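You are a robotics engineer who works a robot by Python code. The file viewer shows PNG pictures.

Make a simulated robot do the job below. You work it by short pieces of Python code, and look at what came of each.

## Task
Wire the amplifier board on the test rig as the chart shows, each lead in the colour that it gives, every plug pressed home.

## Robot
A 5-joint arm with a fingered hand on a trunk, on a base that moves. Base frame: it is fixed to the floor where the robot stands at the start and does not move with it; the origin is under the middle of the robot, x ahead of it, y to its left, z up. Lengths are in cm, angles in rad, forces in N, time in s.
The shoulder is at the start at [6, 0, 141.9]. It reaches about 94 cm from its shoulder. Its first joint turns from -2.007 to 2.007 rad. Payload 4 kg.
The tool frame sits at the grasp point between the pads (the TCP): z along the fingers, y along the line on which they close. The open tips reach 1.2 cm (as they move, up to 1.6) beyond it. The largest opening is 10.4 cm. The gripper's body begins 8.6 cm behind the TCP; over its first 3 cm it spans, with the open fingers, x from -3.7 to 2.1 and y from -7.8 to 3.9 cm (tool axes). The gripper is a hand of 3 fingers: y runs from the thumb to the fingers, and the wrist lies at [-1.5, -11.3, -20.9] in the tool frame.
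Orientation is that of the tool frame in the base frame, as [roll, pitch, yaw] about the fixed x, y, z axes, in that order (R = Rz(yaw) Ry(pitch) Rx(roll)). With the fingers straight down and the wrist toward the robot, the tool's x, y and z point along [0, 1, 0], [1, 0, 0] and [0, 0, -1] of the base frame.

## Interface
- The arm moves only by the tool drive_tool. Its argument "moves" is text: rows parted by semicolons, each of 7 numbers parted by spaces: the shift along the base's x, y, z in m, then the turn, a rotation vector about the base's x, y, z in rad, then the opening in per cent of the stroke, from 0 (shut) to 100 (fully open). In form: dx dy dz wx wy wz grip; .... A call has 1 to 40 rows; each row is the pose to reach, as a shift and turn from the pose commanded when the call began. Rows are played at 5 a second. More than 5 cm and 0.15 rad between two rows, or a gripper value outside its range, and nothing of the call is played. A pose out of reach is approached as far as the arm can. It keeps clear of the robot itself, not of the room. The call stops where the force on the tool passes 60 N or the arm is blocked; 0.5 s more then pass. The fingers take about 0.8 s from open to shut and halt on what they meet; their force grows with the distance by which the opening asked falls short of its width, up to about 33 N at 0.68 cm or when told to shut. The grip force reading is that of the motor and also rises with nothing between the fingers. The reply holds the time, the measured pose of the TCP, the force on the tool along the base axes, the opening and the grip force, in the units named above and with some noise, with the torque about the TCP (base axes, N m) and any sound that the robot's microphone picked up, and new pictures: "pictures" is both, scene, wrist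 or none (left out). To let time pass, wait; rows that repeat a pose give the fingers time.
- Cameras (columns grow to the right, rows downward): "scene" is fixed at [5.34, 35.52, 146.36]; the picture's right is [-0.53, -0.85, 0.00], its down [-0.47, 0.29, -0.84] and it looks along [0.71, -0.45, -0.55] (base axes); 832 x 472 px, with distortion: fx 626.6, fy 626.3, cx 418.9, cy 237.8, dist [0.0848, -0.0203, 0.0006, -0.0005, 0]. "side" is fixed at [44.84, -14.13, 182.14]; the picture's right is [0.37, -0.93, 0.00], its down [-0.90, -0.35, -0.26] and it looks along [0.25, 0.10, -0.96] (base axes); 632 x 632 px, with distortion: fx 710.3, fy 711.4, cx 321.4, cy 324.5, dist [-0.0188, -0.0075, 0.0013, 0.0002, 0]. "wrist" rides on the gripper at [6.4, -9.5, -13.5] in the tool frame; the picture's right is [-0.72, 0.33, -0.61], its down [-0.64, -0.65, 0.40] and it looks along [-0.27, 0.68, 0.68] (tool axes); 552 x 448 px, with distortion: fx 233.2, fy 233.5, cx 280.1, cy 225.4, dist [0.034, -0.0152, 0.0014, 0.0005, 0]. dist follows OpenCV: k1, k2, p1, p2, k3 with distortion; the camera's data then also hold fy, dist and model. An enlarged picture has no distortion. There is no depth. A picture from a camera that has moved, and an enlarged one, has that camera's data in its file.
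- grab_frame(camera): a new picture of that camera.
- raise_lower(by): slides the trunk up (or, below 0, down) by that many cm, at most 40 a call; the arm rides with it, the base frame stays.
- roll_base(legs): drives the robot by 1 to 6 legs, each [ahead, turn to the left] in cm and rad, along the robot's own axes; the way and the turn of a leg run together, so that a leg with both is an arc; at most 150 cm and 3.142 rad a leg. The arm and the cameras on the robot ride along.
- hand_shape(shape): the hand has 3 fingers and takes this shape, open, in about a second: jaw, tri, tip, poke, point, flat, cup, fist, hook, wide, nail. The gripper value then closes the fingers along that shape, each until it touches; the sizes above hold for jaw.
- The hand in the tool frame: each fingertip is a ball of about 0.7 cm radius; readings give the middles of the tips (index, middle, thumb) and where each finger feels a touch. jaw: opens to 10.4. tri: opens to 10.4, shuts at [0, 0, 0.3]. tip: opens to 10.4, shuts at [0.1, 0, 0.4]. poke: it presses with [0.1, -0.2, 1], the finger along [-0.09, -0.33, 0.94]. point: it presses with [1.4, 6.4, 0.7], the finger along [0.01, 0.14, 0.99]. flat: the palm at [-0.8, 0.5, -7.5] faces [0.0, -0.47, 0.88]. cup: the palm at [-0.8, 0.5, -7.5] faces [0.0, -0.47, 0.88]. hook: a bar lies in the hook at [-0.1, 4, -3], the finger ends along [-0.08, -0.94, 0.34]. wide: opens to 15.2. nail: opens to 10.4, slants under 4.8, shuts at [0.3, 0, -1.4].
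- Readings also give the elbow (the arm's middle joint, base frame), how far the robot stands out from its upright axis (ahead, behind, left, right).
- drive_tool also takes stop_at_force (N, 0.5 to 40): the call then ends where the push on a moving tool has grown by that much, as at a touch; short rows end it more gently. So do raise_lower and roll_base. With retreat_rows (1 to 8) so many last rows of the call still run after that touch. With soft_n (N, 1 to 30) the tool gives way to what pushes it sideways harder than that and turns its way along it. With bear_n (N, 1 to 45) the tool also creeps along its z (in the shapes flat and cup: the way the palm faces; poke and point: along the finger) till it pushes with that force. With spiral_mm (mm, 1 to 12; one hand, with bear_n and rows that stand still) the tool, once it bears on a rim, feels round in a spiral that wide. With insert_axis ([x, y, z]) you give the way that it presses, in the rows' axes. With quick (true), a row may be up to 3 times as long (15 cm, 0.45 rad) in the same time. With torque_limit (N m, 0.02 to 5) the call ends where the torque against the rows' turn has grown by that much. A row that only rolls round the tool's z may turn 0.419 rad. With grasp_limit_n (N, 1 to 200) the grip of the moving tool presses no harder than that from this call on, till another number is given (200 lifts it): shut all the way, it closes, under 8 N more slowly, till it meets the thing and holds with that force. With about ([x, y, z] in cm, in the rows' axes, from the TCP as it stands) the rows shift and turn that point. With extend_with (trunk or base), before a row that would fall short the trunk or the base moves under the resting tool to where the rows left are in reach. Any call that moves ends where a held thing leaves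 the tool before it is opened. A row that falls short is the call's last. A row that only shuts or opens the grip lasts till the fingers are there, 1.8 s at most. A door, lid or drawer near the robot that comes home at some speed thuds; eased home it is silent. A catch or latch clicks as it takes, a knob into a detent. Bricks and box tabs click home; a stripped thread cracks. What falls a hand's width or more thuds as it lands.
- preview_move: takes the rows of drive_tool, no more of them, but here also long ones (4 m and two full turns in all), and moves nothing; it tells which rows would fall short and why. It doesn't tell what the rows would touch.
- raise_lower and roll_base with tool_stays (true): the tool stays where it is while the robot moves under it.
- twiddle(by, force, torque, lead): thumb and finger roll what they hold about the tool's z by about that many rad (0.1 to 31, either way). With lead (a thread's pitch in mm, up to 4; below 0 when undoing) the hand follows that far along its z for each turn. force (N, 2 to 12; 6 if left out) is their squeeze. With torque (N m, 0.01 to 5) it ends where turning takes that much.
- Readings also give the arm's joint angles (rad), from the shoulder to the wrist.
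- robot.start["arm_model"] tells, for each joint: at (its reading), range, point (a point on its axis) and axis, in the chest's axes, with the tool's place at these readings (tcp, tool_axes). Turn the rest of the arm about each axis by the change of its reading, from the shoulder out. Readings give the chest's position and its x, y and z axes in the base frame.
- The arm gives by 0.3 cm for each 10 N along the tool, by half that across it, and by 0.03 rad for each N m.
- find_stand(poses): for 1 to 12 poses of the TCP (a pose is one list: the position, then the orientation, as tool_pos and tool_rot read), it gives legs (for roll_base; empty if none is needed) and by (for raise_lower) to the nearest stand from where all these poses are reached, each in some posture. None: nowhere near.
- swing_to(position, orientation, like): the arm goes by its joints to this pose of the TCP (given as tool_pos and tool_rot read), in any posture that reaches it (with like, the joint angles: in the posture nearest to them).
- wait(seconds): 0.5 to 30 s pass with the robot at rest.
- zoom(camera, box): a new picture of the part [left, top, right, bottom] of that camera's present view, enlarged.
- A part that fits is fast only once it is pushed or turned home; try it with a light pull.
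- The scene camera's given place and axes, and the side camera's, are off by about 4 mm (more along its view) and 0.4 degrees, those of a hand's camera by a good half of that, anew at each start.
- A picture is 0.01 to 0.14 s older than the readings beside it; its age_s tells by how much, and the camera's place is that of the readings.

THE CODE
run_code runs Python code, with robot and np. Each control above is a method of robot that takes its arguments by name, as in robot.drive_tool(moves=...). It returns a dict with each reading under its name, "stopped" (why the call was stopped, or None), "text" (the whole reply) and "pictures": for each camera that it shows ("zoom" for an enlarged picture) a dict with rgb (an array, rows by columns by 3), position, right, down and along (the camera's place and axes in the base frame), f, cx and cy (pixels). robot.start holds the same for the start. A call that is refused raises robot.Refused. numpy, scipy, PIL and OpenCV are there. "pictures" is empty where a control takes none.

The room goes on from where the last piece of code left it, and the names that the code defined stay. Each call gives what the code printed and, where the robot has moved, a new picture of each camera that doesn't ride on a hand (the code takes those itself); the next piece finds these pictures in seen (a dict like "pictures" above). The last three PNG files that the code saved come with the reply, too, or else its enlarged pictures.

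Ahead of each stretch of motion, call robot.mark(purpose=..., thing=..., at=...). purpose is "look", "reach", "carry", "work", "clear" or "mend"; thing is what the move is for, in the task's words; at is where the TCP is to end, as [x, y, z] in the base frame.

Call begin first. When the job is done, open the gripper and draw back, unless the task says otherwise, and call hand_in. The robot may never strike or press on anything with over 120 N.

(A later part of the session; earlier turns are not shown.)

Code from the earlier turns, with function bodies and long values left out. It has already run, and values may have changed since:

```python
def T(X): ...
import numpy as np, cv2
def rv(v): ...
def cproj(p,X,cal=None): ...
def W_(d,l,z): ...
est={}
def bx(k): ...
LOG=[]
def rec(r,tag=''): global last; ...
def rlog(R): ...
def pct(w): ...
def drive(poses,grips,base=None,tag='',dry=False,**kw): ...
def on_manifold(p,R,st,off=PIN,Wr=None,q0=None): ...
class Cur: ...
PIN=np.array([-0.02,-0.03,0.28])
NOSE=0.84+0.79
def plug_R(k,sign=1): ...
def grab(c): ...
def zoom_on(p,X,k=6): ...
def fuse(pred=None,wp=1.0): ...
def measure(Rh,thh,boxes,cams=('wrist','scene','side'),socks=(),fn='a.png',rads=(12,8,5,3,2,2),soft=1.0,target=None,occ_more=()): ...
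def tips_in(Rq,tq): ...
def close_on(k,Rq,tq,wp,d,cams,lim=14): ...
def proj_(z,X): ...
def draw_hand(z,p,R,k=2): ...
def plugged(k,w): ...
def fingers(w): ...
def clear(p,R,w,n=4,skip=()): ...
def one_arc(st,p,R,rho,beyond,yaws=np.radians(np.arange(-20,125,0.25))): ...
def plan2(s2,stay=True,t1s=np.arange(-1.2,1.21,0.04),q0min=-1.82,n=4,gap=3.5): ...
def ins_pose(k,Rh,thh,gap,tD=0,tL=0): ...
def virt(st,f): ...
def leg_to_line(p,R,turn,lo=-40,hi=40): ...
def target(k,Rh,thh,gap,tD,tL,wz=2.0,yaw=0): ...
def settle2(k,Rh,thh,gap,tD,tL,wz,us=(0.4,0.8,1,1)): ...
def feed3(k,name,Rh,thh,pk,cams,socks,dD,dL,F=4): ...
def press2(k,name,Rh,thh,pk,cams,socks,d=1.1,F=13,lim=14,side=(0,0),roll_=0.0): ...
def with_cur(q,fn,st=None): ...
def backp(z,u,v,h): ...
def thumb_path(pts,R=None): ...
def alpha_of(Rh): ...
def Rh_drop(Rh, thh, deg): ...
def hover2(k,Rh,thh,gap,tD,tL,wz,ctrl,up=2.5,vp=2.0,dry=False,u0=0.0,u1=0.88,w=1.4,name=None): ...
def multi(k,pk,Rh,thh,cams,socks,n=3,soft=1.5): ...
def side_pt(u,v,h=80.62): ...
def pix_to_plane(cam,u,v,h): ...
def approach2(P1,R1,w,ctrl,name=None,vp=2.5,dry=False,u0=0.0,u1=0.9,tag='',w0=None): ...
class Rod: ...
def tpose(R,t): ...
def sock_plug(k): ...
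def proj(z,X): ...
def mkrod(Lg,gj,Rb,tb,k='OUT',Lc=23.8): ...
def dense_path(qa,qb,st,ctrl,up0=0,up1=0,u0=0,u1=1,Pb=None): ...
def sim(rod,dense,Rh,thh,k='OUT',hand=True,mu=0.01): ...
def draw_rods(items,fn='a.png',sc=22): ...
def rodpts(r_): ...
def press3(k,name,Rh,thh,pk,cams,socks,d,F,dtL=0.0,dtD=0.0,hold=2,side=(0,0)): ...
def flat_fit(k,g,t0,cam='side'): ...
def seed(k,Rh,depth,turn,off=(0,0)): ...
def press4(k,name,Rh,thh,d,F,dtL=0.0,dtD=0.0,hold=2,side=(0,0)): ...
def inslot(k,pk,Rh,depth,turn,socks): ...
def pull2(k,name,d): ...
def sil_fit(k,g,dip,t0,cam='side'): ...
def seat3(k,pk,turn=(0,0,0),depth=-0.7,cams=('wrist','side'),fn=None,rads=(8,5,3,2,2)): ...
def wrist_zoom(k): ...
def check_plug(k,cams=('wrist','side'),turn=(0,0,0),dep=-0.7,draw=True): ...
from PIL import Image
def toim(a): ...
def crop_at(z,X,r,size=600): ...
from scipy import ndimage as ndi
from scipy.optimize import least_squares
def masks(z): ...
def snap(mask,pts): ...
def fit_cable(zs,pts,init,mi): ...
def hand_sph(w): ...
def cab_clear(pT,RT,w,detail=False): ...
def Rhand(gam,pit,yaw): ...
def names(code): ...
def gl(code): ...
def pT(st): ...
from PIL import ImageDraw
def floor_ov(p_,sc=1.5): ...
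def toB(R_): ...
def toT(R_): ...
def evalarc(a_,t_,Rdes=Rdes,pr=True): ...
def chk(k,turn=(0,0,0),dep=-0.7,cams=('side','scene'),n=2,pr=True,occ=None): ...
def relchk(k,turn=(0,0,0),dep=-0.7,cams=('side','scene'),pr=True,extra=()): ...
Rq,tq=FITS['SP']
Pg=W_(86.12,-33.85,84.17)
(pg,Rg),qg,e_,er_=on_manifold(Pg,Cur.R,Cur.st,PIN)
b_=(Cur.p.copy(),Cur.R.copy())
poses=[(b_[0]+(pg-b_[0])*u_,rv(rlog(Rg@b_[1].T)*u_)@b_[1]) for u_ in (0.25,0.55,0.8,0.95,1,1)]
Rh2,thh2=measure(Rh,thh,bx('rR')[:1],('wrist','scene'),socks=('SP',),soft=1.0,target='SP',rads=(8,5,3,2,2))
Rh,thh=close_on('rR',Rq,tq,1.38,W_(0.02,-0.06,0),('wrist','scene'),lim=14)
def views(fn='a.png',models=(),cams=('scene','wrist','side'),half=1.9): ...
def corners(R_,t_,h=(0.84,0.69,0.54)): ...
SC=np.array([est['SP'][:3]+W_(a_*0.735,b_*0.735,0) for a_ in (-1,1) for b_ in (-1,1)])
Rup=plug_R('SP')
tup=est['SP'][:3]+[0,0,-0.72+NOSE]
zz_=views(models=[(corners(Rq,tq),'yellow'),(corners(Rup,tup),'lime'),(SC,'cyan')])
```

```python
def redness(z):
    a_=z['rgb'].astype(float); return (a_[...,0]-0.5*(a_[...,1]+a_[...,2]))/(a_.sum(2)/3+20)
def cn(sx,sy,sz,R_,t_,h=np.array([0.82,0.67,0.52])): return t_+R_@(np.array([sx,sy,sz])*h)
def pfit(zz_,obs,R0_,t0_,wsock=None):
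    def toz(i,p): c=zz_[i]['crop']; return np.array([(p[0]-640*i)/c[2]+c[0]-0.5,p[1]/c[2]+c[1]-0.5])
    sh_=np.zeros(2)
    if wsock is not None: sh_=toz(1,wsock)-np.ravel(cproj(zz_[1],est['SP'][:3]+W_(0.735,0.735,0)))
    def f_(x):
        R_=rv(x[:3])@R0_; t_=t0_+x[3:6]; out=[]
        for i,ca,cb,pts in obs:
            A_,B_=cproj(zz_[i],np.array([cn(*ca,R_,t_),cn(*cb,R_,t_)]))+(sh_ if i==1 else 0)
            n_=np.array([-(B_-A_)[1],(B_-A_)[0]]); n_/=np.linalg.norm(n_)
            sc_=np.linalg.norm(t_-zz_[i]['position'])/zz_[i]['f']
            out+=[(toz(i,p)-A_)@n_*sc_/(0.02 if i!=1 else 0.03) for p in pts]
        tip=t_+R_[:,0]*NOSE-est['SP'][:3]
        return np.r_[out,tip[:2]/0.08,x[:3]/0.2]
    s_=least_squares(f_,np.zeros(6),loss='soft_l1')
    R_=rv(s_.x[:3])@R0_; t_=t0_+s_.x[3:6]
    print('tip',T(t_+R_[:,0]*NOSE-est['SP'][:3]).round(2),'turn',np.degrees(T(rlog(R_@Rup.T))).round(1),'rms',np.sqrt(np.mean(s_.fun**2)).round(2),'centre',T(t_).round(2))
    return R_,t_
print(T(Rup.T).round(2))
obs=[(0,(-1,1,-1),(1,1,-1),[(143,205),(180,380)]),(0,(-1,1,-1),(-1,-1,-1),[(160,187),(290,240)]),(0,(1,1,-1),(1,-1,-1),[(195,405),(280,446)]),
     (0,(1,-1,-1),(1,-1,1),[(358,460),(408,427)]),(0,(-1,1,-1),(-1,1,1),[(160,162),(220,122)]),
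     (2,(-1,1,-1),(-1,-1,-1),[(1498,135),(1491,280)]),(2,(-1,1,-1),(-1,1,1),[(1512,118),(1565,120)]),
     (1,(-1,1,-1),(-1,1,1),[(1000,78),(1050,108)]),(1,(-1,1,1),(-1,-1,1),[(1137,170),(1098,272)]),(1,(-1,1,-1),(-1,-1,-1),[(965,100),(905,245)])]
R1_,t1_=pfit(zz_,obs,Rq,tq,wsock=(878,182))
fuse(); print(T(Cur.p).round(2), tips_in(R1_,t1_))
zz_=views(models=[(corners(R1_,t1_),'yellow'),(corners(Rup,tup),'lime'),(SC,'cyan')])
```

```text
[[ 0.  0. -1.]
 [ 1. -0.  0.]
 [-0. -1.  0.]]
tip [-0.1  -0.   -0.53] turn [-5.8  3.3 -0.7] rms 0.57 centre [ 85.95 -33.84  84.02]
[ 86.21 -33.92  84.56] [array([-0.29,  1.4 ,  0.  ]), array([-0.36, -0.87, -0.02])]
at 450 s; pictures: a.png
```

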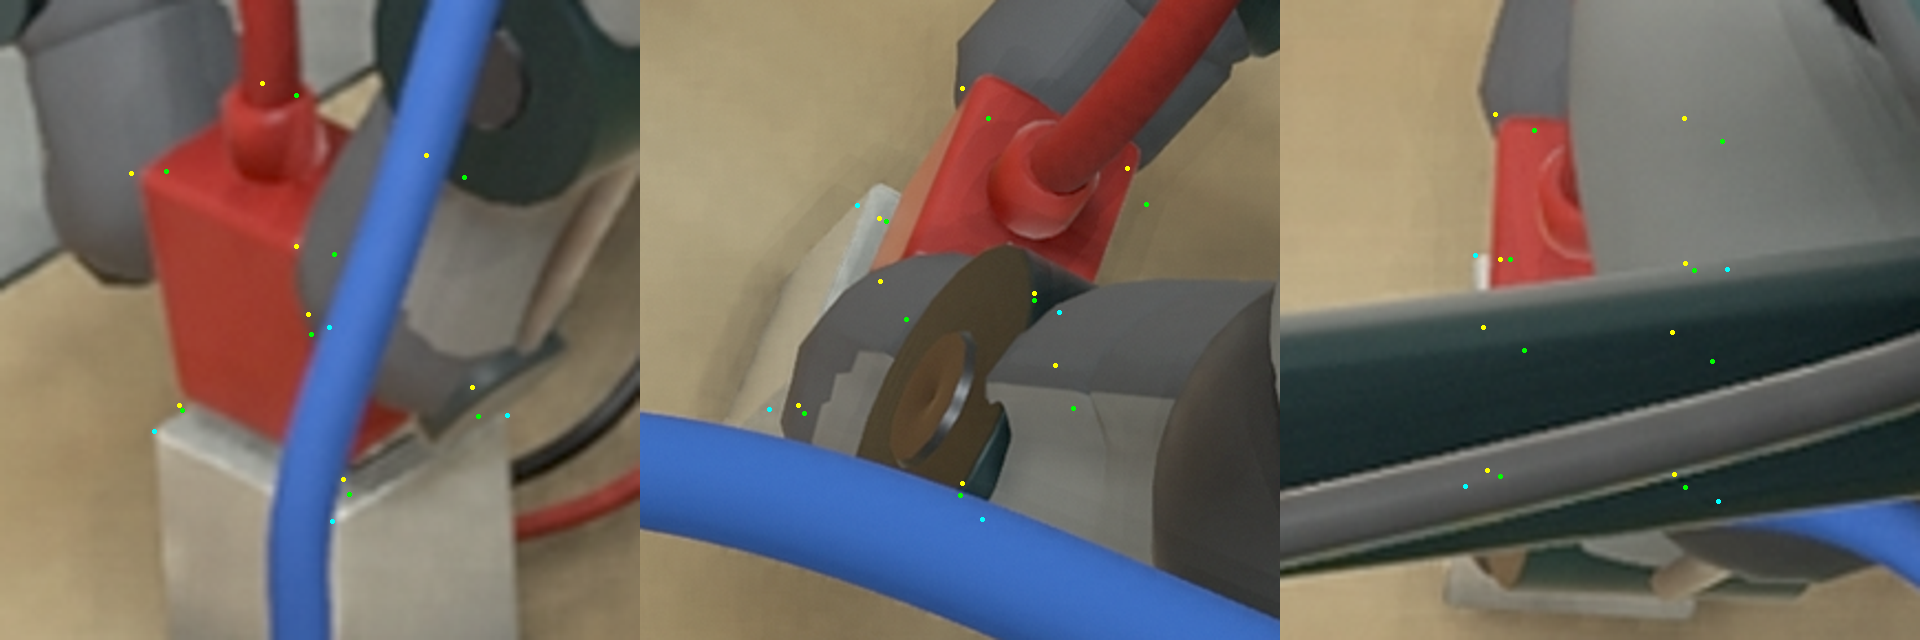

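```python
b_=(Cur.p.copy(),Cur.R.copy())
steps=[(0.6,0.03),(1,0.12),(1,0.3),(1,0.5),(1,0.7),(1,0.88),(1,1.05),(1,1.05),(1,1.05)]
poses=[(b_[0]+W_(-0.05*u_,-0.19*u_,-d_),b_[1]) for u_,d_ in steps]
robot.mark(purpose='mend',thing='red lead plug at SPEAKER',at=(b_[0]+W_(-0.05,-0.19,-0.4)).round(1).tolist())
r=drive(poses,0,b_,'press SP again',stop_at_force=13)
fuse(); print([l for l in last['text'].split('\n') if 'heard' in l])
zz_=views(models=[(corners(R1_,t1_),'yellow'),(corners(Rup,tup),'lime'),(SC,'cyan')])
```

```text
t 451.8 stopped None TCP(D,L,z) [ 86.24 -34.12  84.23] F [-1.1 -0.3 13.1] tq [0.02, 0.04, -0.02] w 1.63 gf 13.7 q [-1.203  0.93   1.585 -0.01   0.375] stand [ 20.06 -46.21 114.02] -56.09
    mean force: [-1.59, -0.6, 12.24]
    fingertips: [[0.15, 1.05, 0.35], [-0.83, -0.23, -5.81], [0.15, -1.22, 0.16]]
    touch: [[0.02, 0.65, 0.29], -, [0.02, -0.66, 0.19]]
    joints allow a turn about the tool's z of: [0.0, 0.0]
[]
at 452 s; pictures: scene, side, a.png
```

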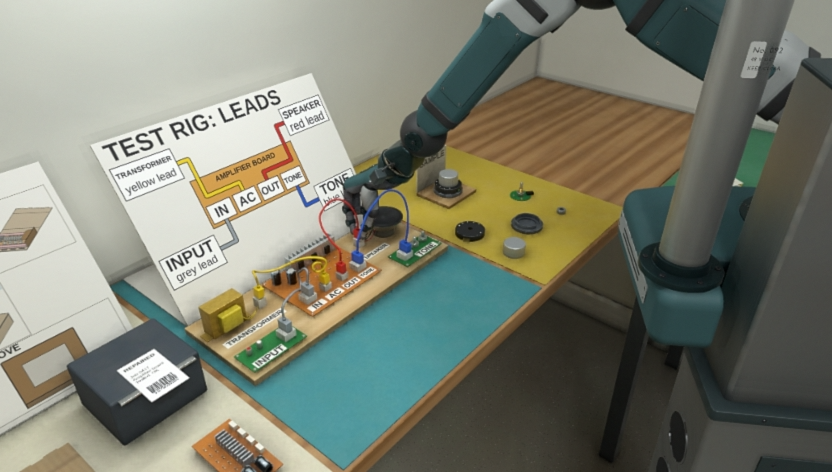

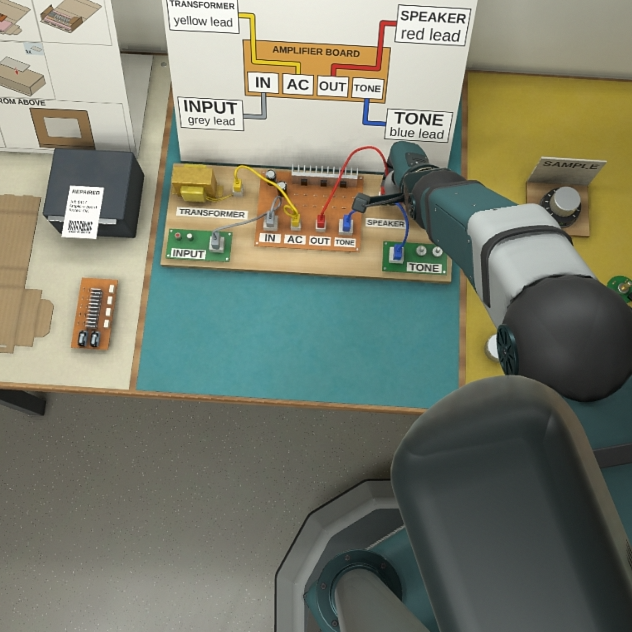

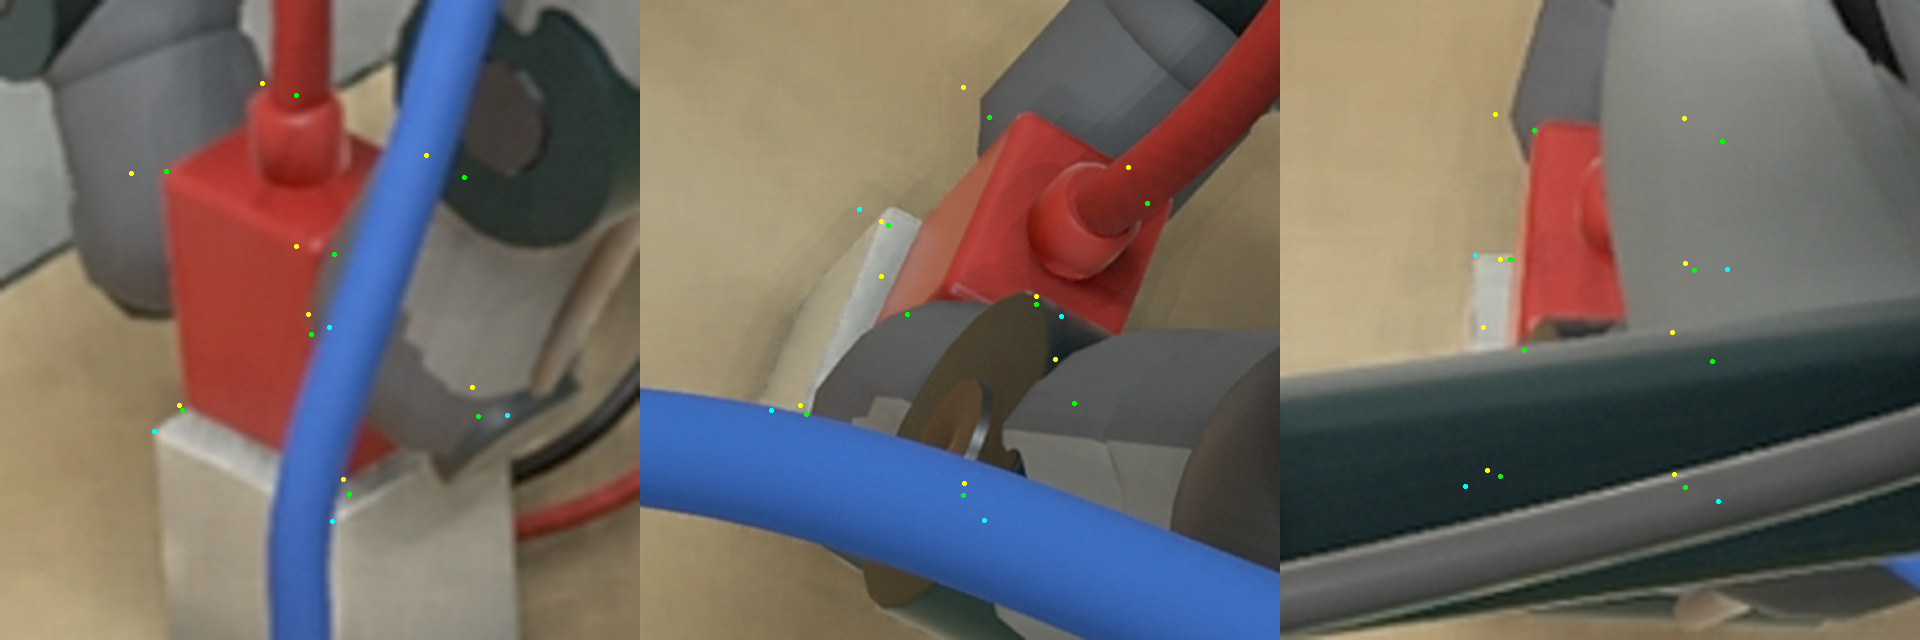

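```python
def autofit(R0_,t0_,zz_,show=True,fn='b.png'):
    # edges of the red body against their neighbours, found along the normals; scene and side only
    EDG={0:[((-1,1,-1),(1,1,-1),0.15,0.9),((1,1,-1),(1,-1,-1),0.1,0.5),((-1,1,-1),(-1,1,1),0.12,0.45),((-1,1,-1),(-1,-1,-1),0.15,0.8)],
         2:[((-1,1,-1),(-1,1,1),0.1,0.3),((1,1,-1),(1,-1,-1),0.05,0.35)]}
    return EDG
obs=[(0,(-1,1,-1),(1,1,-1),[(166,205),(185,385)]),(0,(-1,1,-1),(-1,-1,-1),[(182,187),(305,240)]),(0,(1,1,-1),(1,-1,-1),[(198,411),(278,453)]),
     (0,(1,-1,-1),(1,-1,1),[(356,476),(395,453)]),(0,(-1,1,-1),(-1,1,1),[(180,164),(243,125)]),
     (2,(-1,1,-1),(-1,-1,-1),[(1535,140),(1529,300)]),(2,(-1,1,-1),(-1,1,1),[(1548,122),(1596,124)]),(2,(1,1,-1),(1,-1,-1),[(1516,270),(1512,340)]),
     (1,(-1,1,-1),(-1,1,1),[(1040,117),(1105,155)]),(1,(-1,1,1),(-1,-1,1),[(1168,220),(1126,322)]),(1,(-1,1,-1),(-1,-1,-1),[(1010,135),(950,280)])]
R2_,t2_=pfit(zz_,obs,Rup,tup,wsock=(888,205))
print(tips_in(R2_,t2_))
X=est['SP'][:3]+np.array([0,0,0.3]); z=zoom_on(grab('scene'),X,6)
k='OUT'; z2=zoom_on(grab('scene'),est[k][:3]+[0,0,0.3],6)
S_=Image.new('RGB',(1800,900)); S_.paste(crop_at(z,X,50,900),(0,0)); S_.paste(crop_at(z2,est[k][:3]+[0,0,0.3],53,900),(900,0)); S_.save('b.png')
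```

```text
tip [-0.01 -0.03 -0.72] turn [-0.7  2.5 -0.7] rms 0.44 centre [ 86.02 -34.01  83.84]
[array([-0.13,  1.24,  0.01]), array([-0.31, -1.03, -0.08])]
at 452 s; pictures: b.png
```

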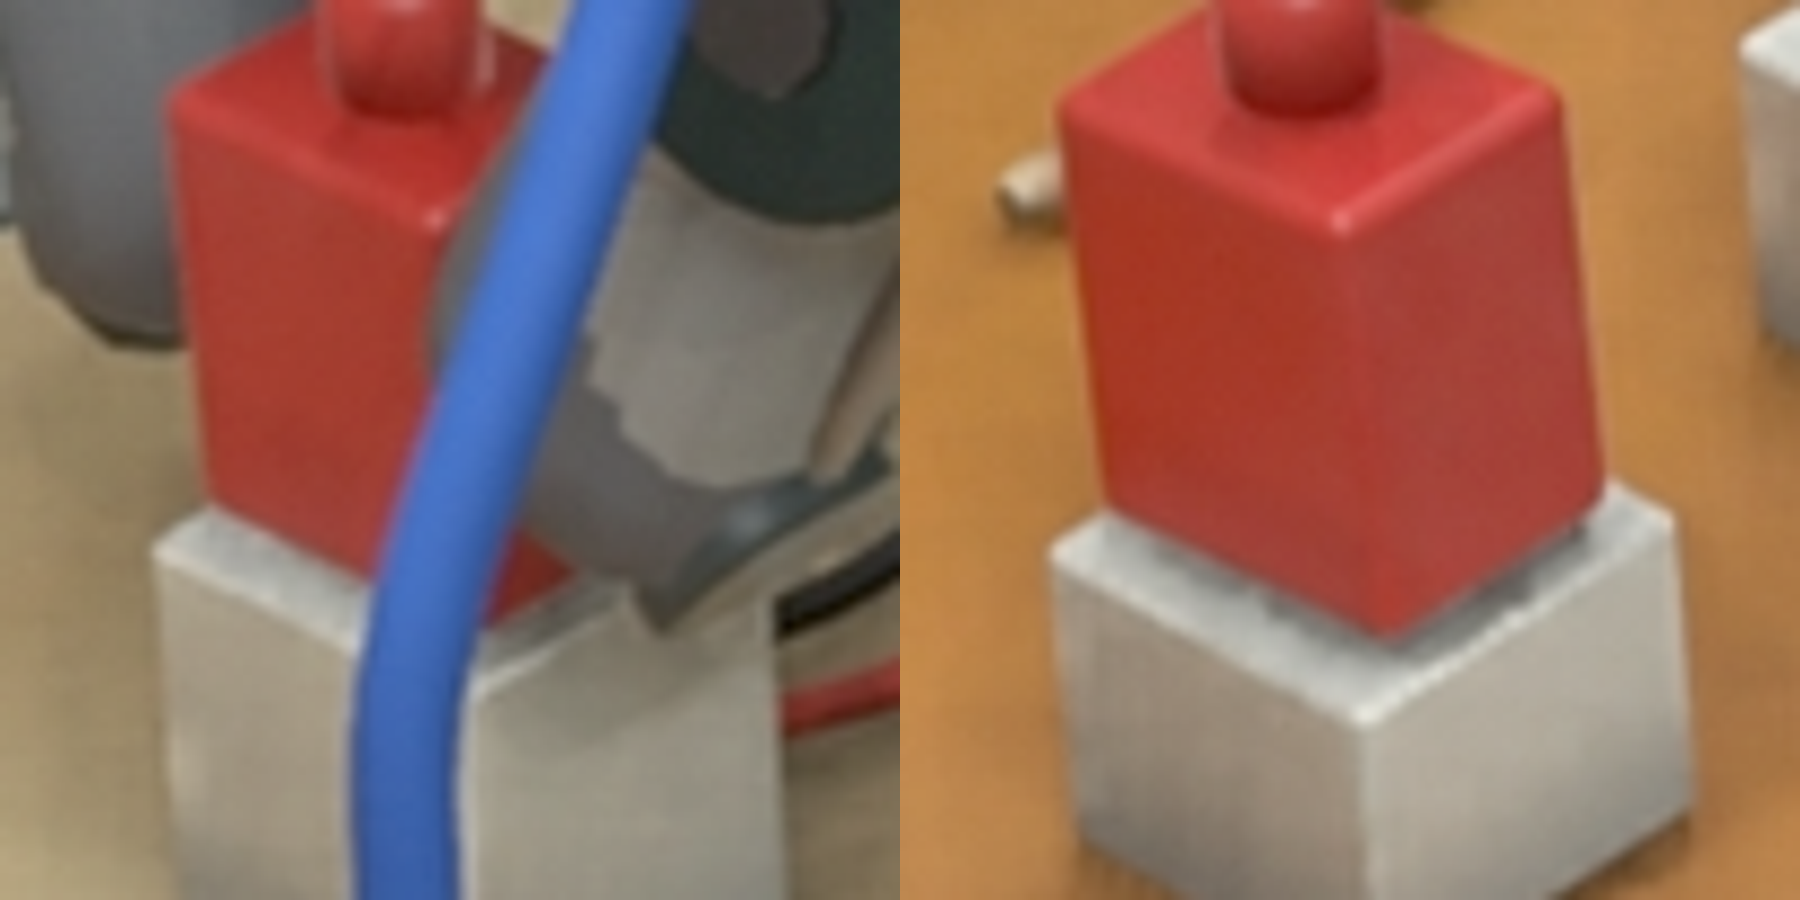

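```python
def stack(cam,X,n=4):
    zl=[zoom_on(grab(cam),X,6) for _ in range(n)]
    z=dict(zl[0]); z['rgb']=np.mean([q_['rgb'].astype(float) for q_ in zl],0); return z
def edge_off(z,A_,B_,lo,hi,rad=5):
    # sub-pixel place of the red body's edge along the normal of the projected segment, in px
    a_,b_=cproj(z,np.array([A_,B_])); d_=b_-a_; n_=np.array([-d_[1],d_[0]])/np.linalg.norm(d_)
    rd=z['rgb'][...,0]-z['rgb'][...,1]; s_=np.linspace(-rad,rad,81)
    prof=np.mean([ndi.map_coordinates(rd,[(a_+d_*u_)[1]+n_[1]*s_,(a_+d_*u_)[0]+n_[0]*s_],order=1) for u_ in np.linspace(lo,hi,12)],0)
    g_=np.abs(np.gradient(ndi.gaussian_filter1d(prof,3))); g_=np.maximum(g_-0.4*g_.max(),0)
    return (g_*s_).sum()/g_.sum()*np.linalg.norm(A_-z['position'])/z['f']
def sp_edges(n=4):
    z=stack('scene',est['SP'][:3]+[0,0,0.7],n); C=lambda *s_: cn(*s_,R2_,t2_)
    return np.round([edge_off(z,C(1,1,-1),C(1,-1,-1),0.1,0.5),edge_off(z,C(-1,1,-1),C(-1,1,1),0.15,0.45),edge_off(z,C(-1,1,-1),C(1,1,-1),0.1,0.3),edge_off(z,C(-1,1,-1),C(1,1,-1),0.7,0.9)],3)
print('bottom-left edge, top-back edge, back edge high, back edge low')
print('12 N',sp_edges(),sp_edges())
b_=(Cur.p.copy(),Cur.R.copy())
robot.mark(purpose='mend',thing='red lead plug at SPEAKER',at=(Cur.p+[0,0,0.2]).round(1).tolist())
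r=drive([(b_[0]+[0,0,1.15*u_],b_[1]) for u_ in (0.45,0.8,1,1,1)],0,b_,'pull SP again'); fuse()
print('pull',sp_edges(),sp_edges()); print([l for l in last['text'].split('\n') if 'heard' in l])
zz_=views(models=[(corners(R2_,t2_),'yellow'),(SC,'cyan')])
```

```text
bottom-left edge, top-back edge, back edge high, back edge low
12 N [-0.004  0.004 -0.001 -0.001] [-0.004  0.004 -0.001 -0.001]
t 452.8 stopped None TCP(D,L,z) [ 86.07 -34.13  84.46] F [2.2 1.  0.2] tq [0.0, -0.03, -0.02] w 1.52 gf 14.3 q [-1.203  0.918  1.593  0.     0.375] stand [ 20.16 -46.37 113.88] -55.92
    mean force: [2.5, 1.66, 0.39]
    fingertips: [[0.12, 1.27, 0.33], [-0.83, -0.23, -5.81], [0.15, -1.22, 0.16]]
    touch: [[0.06, 0.78, 0.23], -, [0.15, -0.68, 0.13]]
    joints allow a turn about the tool's z of: [0.0, 0.0]
pull [-0.008  0.021 -0.021 -0.009] [-0.007  0.021 -0.021 -0.009]
[]
at 453 s; pictures: scene, side, a.png
```

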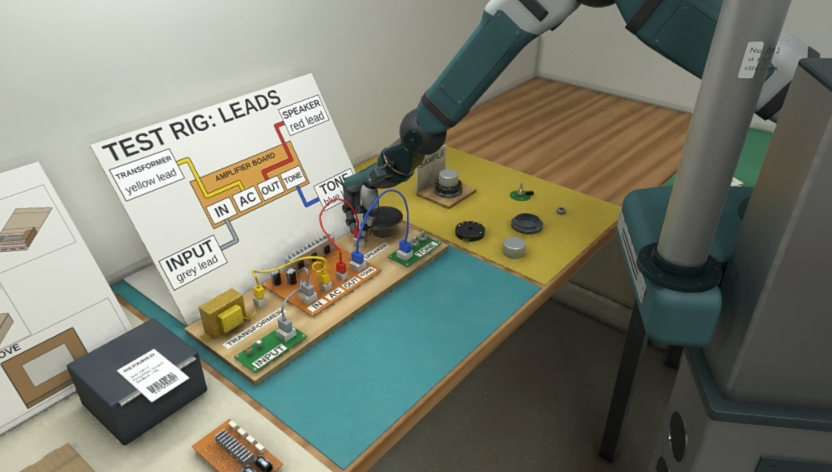

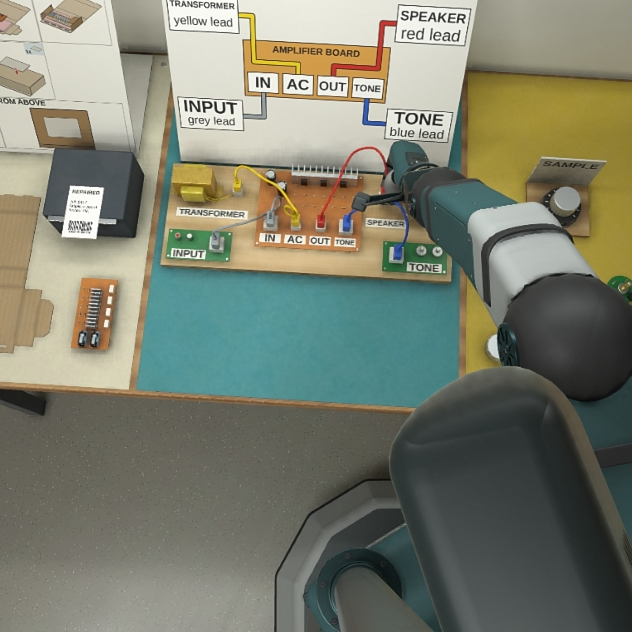

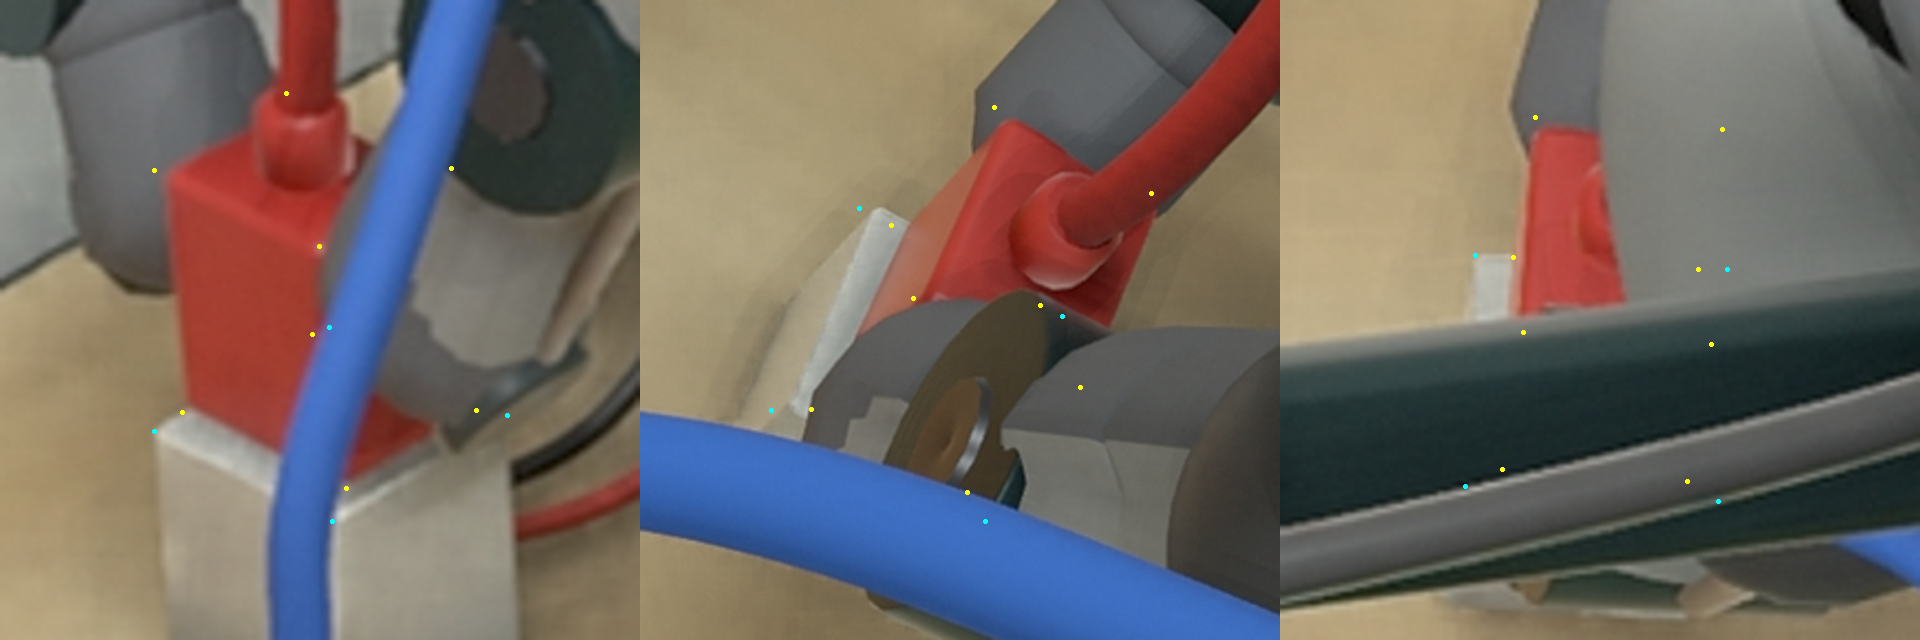

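```python
print([[l for l in LOG[i][1]['text'].split('\n') if 'heard' in l] for i in range(-5,0)])
b_=(Cur.p.copy(),Cur.R.copy())
r=drive([(b_[0]+W_(0.09*u_,0.02*u_,0.32*u_),b_[1]) for u_ in (0.6,1,1,1)],0,b_,'pull SP again 2'); fuse()
print('pull',sp_edges(2)); print([l for l in last['text'].split('\n') if 'heard' in l])
zz_=views(models=[(corners(R2_,t2_),'yellow'),(SC,'cyan')])
```

```text
[[], [], [], [], []]
t 453.7 stopped None TCP(D,L,z) [ 86.07 -34.11  84.66] F [-1.3 -0.3 -4.1] tq [0.03, 0.01, -0.01] w 1.5 gf 13.9 q [-1.203  0.913  1.59   0.009  0.375] stand [ 20.04 -46.32 113.75] -55.97
    mean force: [0.17, 0.5, -3.91]
    fingertips: [[0.25, 1.2, 0.29], [-0.82, -0.16, -5.86], [-0.05, -1.25, 0.12]]
    touch: [[0.11, 0.7, 0.32], -, [-0.01, -0.57, 0.17]]
    joints allow a turn about the tool's z of: [0.0, 0.0]
pull [-0.104 -0.098  0.028  0.011]
[]
at 454 s; pictures: scene, side, a.png
```

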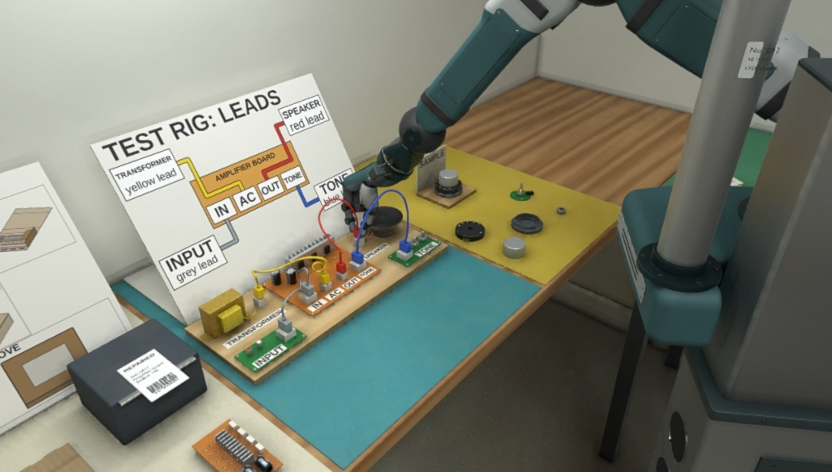

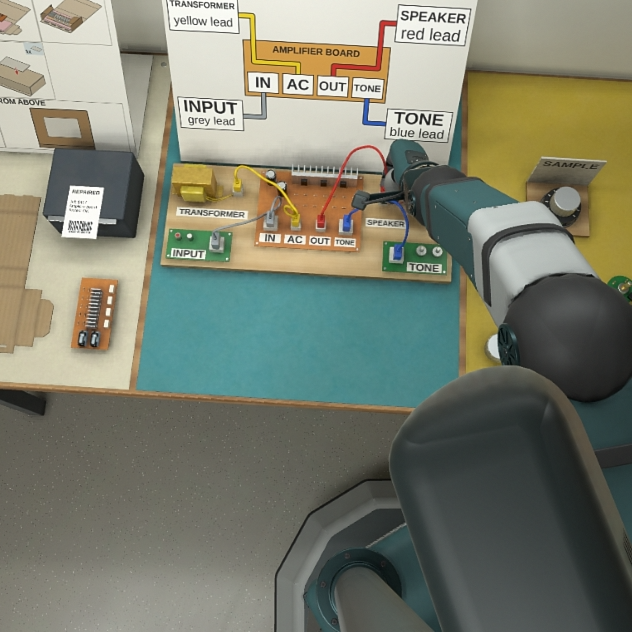

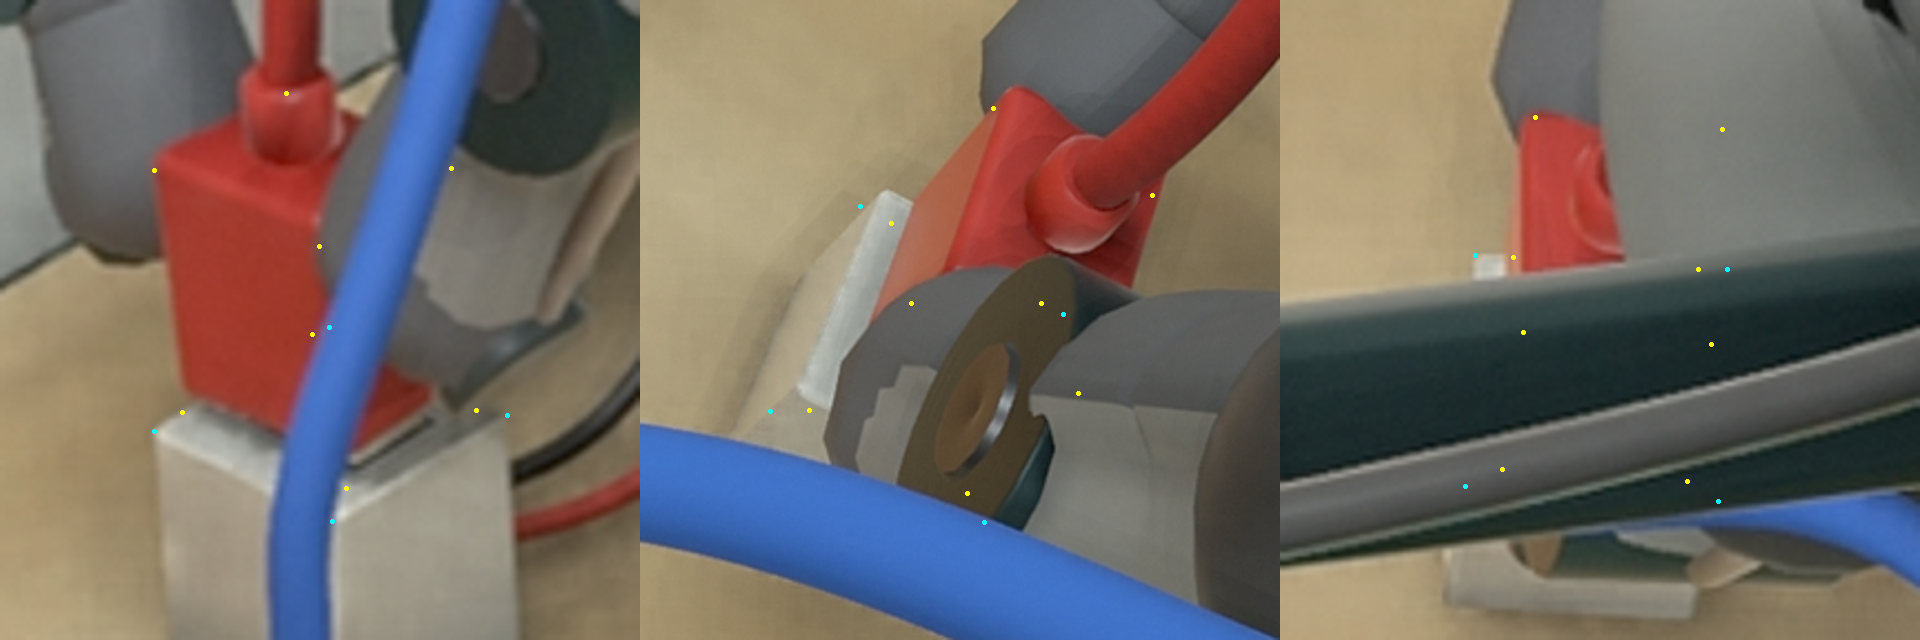

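```python
b_=(Cur.p.copy(),Cur.R.copy())
robot.mark(purpose='mend',thing='red lead plug at SPEAKER',at=(Cur.p+[0,0,-0.4]).round(1).tolist())
r=drive([(b_[0]+W_(0,0,-0.2*u_),b_[1]) for u_ in (0.7,1,1,1)],0,b_,'unpull SP'); fuse()
print('eased',sp_edges(2)); print([l for l in last['text'].split('\n') if 'heard' in l])
zz_=views(models=[(corners(R2_,t2_),'yellow'),(SC,'cyan')])
```

```text
t 455.4 stopped None TCP(D,L,z) [ 86.15 -34.19  84.84] F [-0.  -0.7 -3.7] tq [-0.01, -0.03, 0.0] w 1.57 gf 13.8 q [-1.203  0.911  1.593  0.007  0.375] stand [ 20.16 -46.4  113.89] -55.97
    mean force: [-0.2, 0.31, -1.62]
    fingertips: [[0.08, 1.26, 0.31], [-0.82, -0.16, -5.86], [-0.05, -1.25, 0.12]]
    touch: [[0.1, 0.69, 0.28], -, [0.12, -0.67, 0.18]]
    joints allow a turn about the tool's z of: [0.0, 0.0]
eased [-0.121 -0.12   0.023  0.006]
[]
at 455 s; pictures: scene, side, a.png
```

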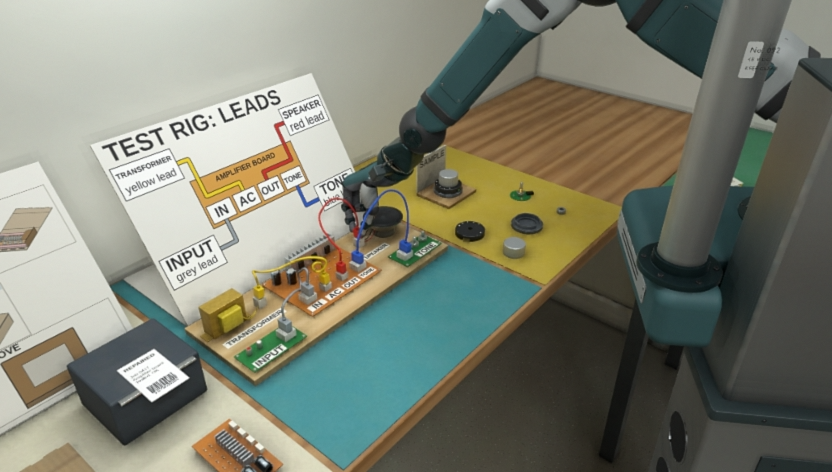

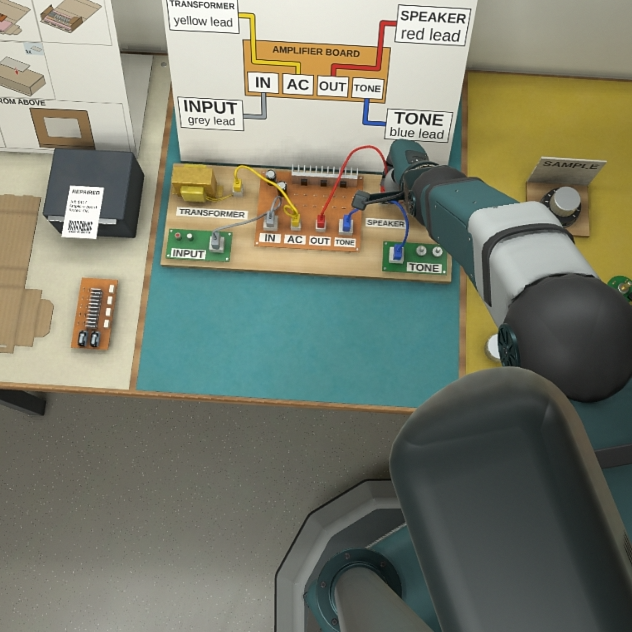

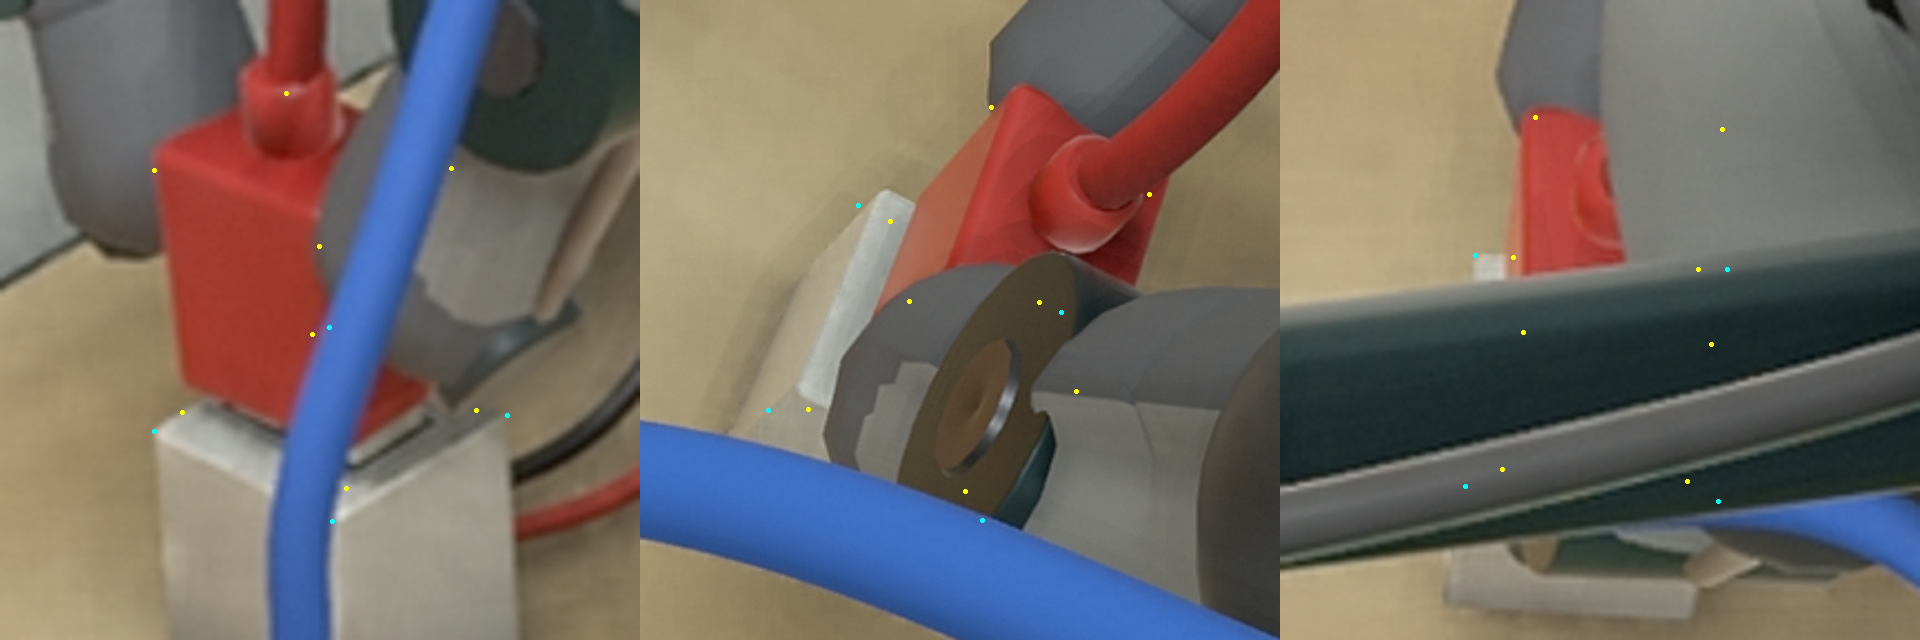

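```python
b_=(Cur.p.copy(),Cur.R.copy())
r=drive([(b_[0]+W_(0,0,-d_),b_[1]) for d_ in (0.2,0.42,0.64,0.86,1.05,1.2,1.2,1.2)],0,b_,'press SP final',stop_at_force=14); fuse()
print('pressed',sp_edges(2)); print([l for l in last['text'].split('\n') if 'heard' in l])
zz_=views(models=[(corners(R2_,t2_),'yellow'),(SC,'cyan')])
```

```text
t 457.2 stopped None TCP(D,L,z) [ 86.3  -34.06  84.42] F [-0.7 -0.3  8.9] tq [0.0, 0.06, 0.02] w 1.63 gf 14.1 q [-1.203  0.929  1.581 -0.003  0.377] stand [ 20.08 -46.36 114.09] -55.94
    mean force: [-1.46, -0.64, 9.09]
    fingertips: [[0.24, 1.13, 0.26], [-0.82, -0.16, -5.86], [0.14, -1.15, 0.16]]
    touch: [[0.09, 0.63, 0.29], -, [0.13, -0.71, 0.19]]
    joints allow a turn about the tool's z of: [0.0, 0.0]
pressed [-0.036 -0.116  0.127  0.072]
[]
at 457 s; pictures: scene, side, a.png
```

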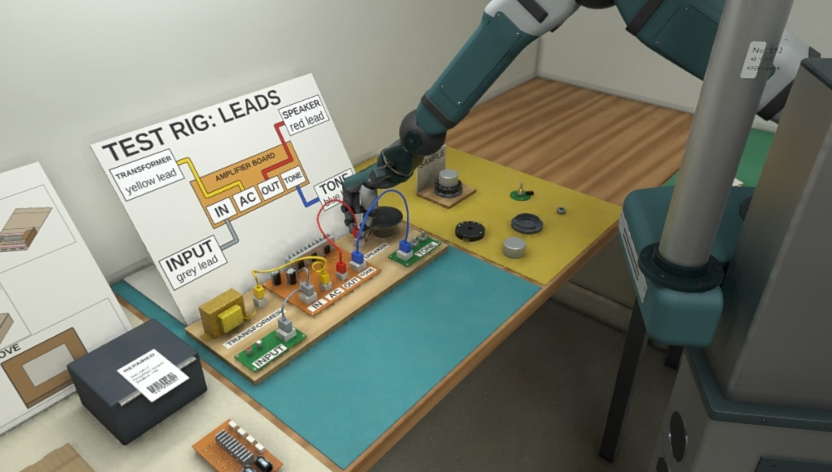

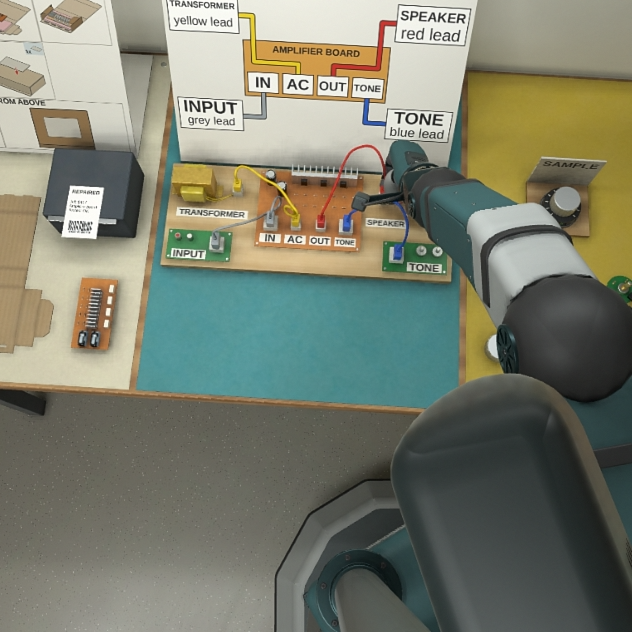

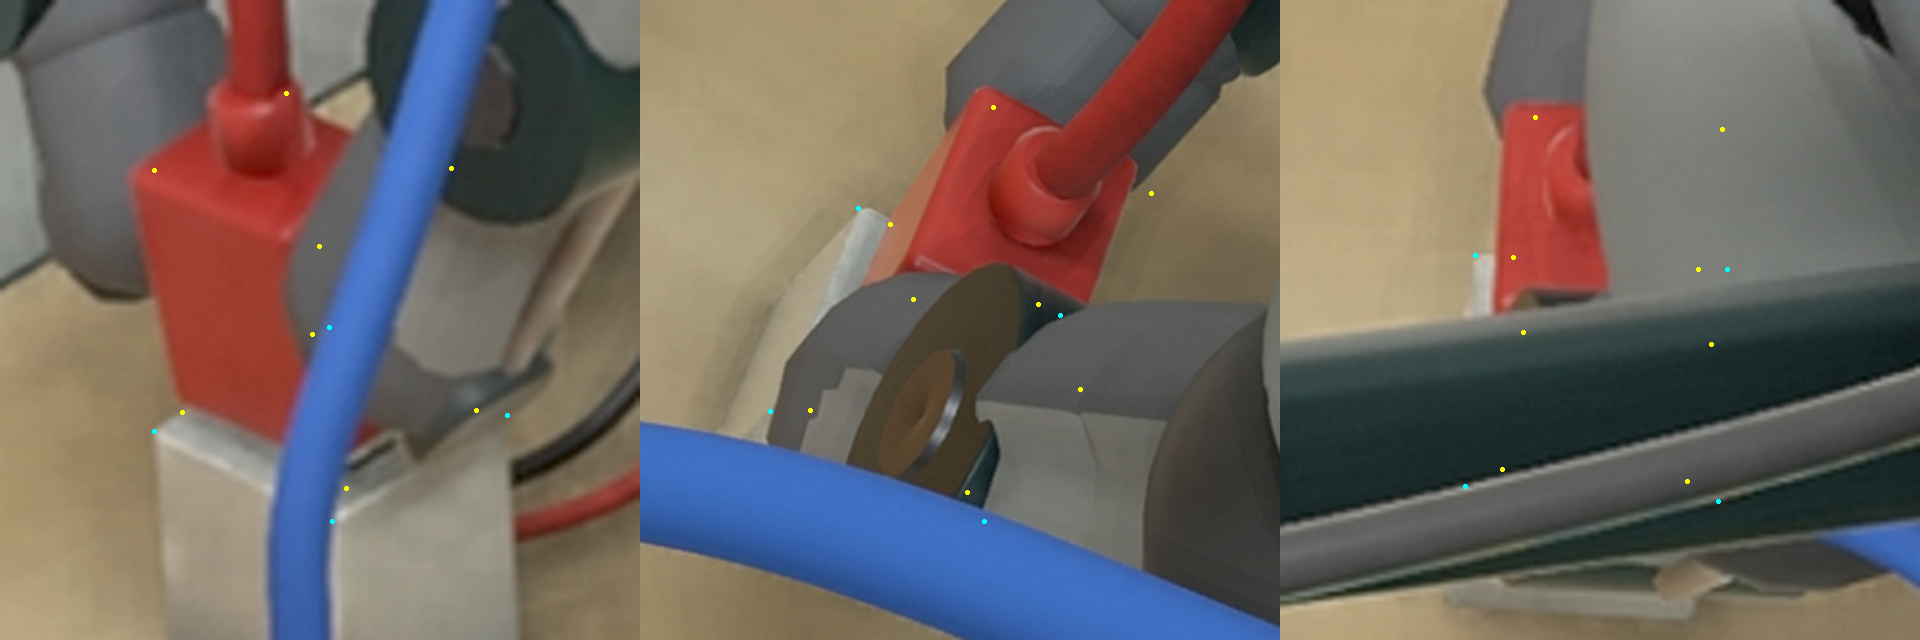

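```python
obs=[(0,(-1,1,-1),(1,1,-1),[(136,205),(172,380)]),(0,(-1,1,-1),(-1,-1,-1),[(150,187),(275,232)]),(0,(1,1,-1),(1,-1,-1),[(190,406),(282,443)]),
     (0,(1,-1,-1),(1,-1,1),[(356,452),(380,438)]),(0,(-1,1,-1),(-1,1,1),[(148,160),(208,118)]),
     (2,(-1,1,-1),(-1,-1,-1),[(1504,125),(1496,300)]),(2,(-1,1,-1),(-1,1,1),[(1516,102),(1580,103)]),
     (1,(-1,1,-1),(-1,1,1),[(998,90),(1060,122)]),(1,(-1,1,1),(-1,-1,1),[(1134,185),(1092,292)]),(1,(-1,1,-1),(-1,-1,-1),[(970,112),(912,255)])]
R3_,t3_=pfit(zz_,obs,Rup,tup,wsock=(864,206))
print(tips_in(R3_,t3_))
for i,(tag,r_) in enumerate(LOG):
    if tag.startswith(('in ','press','pull','open','ease','unpull')):
        print(tag,'|F',T(np.array(r_.get('mean force') or r_['force'])).round(1).tolist(),'z',r_['tool_pos'][2],'snap' if 'heard' in r_['text'] else '')
```

```text
tip [-0.02 -0.04 -0.57] turn [-5.4  4.8 -0.2] rms 0.51 centre [ 86.07 -33.89  83.97]
[array([-0.29,  1.31, -0.05]), array([-0.27, -0.97, -0.07])]
in INPUT |F [-0.3, -0.6, 2.2] z 84.33 
press INPUT |F [-1.1, -1.3, 9.0] z 83.78 snap
pull INPUT |F [-0.4, 0.2, 1.7] z 83.85 
pull INPUT |F [-0.1, 1.8, -2.8] z 84.05 
in IN |F [-0.9, -0.3, 0.2] z 84.75 
in IN 2 |F [-2.5, -1.7, 4.3] z 84.58 
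ease IN |F [-0.7, 0.5, -0.1] z 85.43 
in IN 3 |F [-0.4, -0.4, 3.3] z 84.75 
press IN |F [-0.4, -0.5, 14.1] z 83.92 snap
pull IN |F [2.6, -0.3, -0.5] z 84.08 
pull IN |F [1.5, -0.9, -6.6] z 84.35 
open |F [-0.2, 0.3, 1.0] z 84.38 
in AC |F [0.2, 0.3, 1.9] z 84.69 
press AC |F [0.4, 4.5, 16.4] z 84.24 
ease |F [-0.1, 0.0, -0.1] z 97.19 
in AC |F [1.2, -0.5, -0.5] z 84.67 
in AC |F [0.5, -0.8, -0.4] z 84.62 
press AC |F [-1.7, 1.4, 8.3] z 83.76 snap
pull AC |F [1.0, -0.6, -8.5] z 84.1 
open |F [0.2, -0.1, -0.9] z 83.92 
in TR |F [0.6, -0.1, 1.1] z 84.73 
press TR |F [-0.7, 2.4, 9.9] z 84.17 snap
pull TR |F [0.7, 0.4, 0.2] z 84.19 
pull TR |F [-2.2, 0.0, -4.8] z 84.34 
open |F [0.0, 1.1, -0.2] z 84.48 
in OUT |F [-1.2, 0.1, 2.0] z 84.85 
press OUT |F [1.2, 2.2, 11.6] z 84.5 
ease OUT |F [1.8, 1.0, 1.8] z 84.74 
press OUT |F [1.3, 1.9, 8.6] z 84.06 snap
pull OUT |F [2.9, 0.6, -1.0] z 84.32 
pull OUT 2 |F [2.7, 0.1, -4.0] z 84.35 
open |F [-0.5, 1.3, -0.5] z 84.5 
in SP |F [1.7, -0.2, 2.3] z 84.86 
press SP |F [1.1, 0.6, 6.8] z 84.69 
press SP |F [1.5, 2.0, 10.3] z 84.19 snap
pull SP |F [1.1, 0.5, -3.9] z 84.42 
open |F [-0.1, -0.3, -0.3] z 84.47 
in TONEa |F [1.5, 0.9, 1.5] z 84.91 
press TONEa |F [-1.0, 1.4, 8.1] z 84.55 
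press TONEa |F [-1.7, 2.8, 10.5] z 83.94 snap
pull TONEa |F [0.2, 0.3, -5.0] z 84.35 
open |F [-0.7, 0.2, 1.1] z 84.36 
in TONE |F [0.6, 0.2, 1.9] z 84.88 
press TONE |F [1.2, 2.5, 11.0] z 84.1 snap
pull TONE |F [1.7, 0.4, -4.1] z 84.43 
open |F [0.6, 1.0, 0.1] z 84.45 
press SP again |F [-1.7, -0.1, 12.2] z 84.23 
pull SP again |F [2.9, 0.8, 0.4] z 84.46 
pull SP again 2 |F [0.3, 0.4, -3.9] z 84.66 
unpull SP |F [-0.1, 0.4, -1.6] z 84.84 
press SP final |F [-1.6, -0.2, 9.1] z 84.42
at 457 s; pictures: none, as the robot has not moved
```

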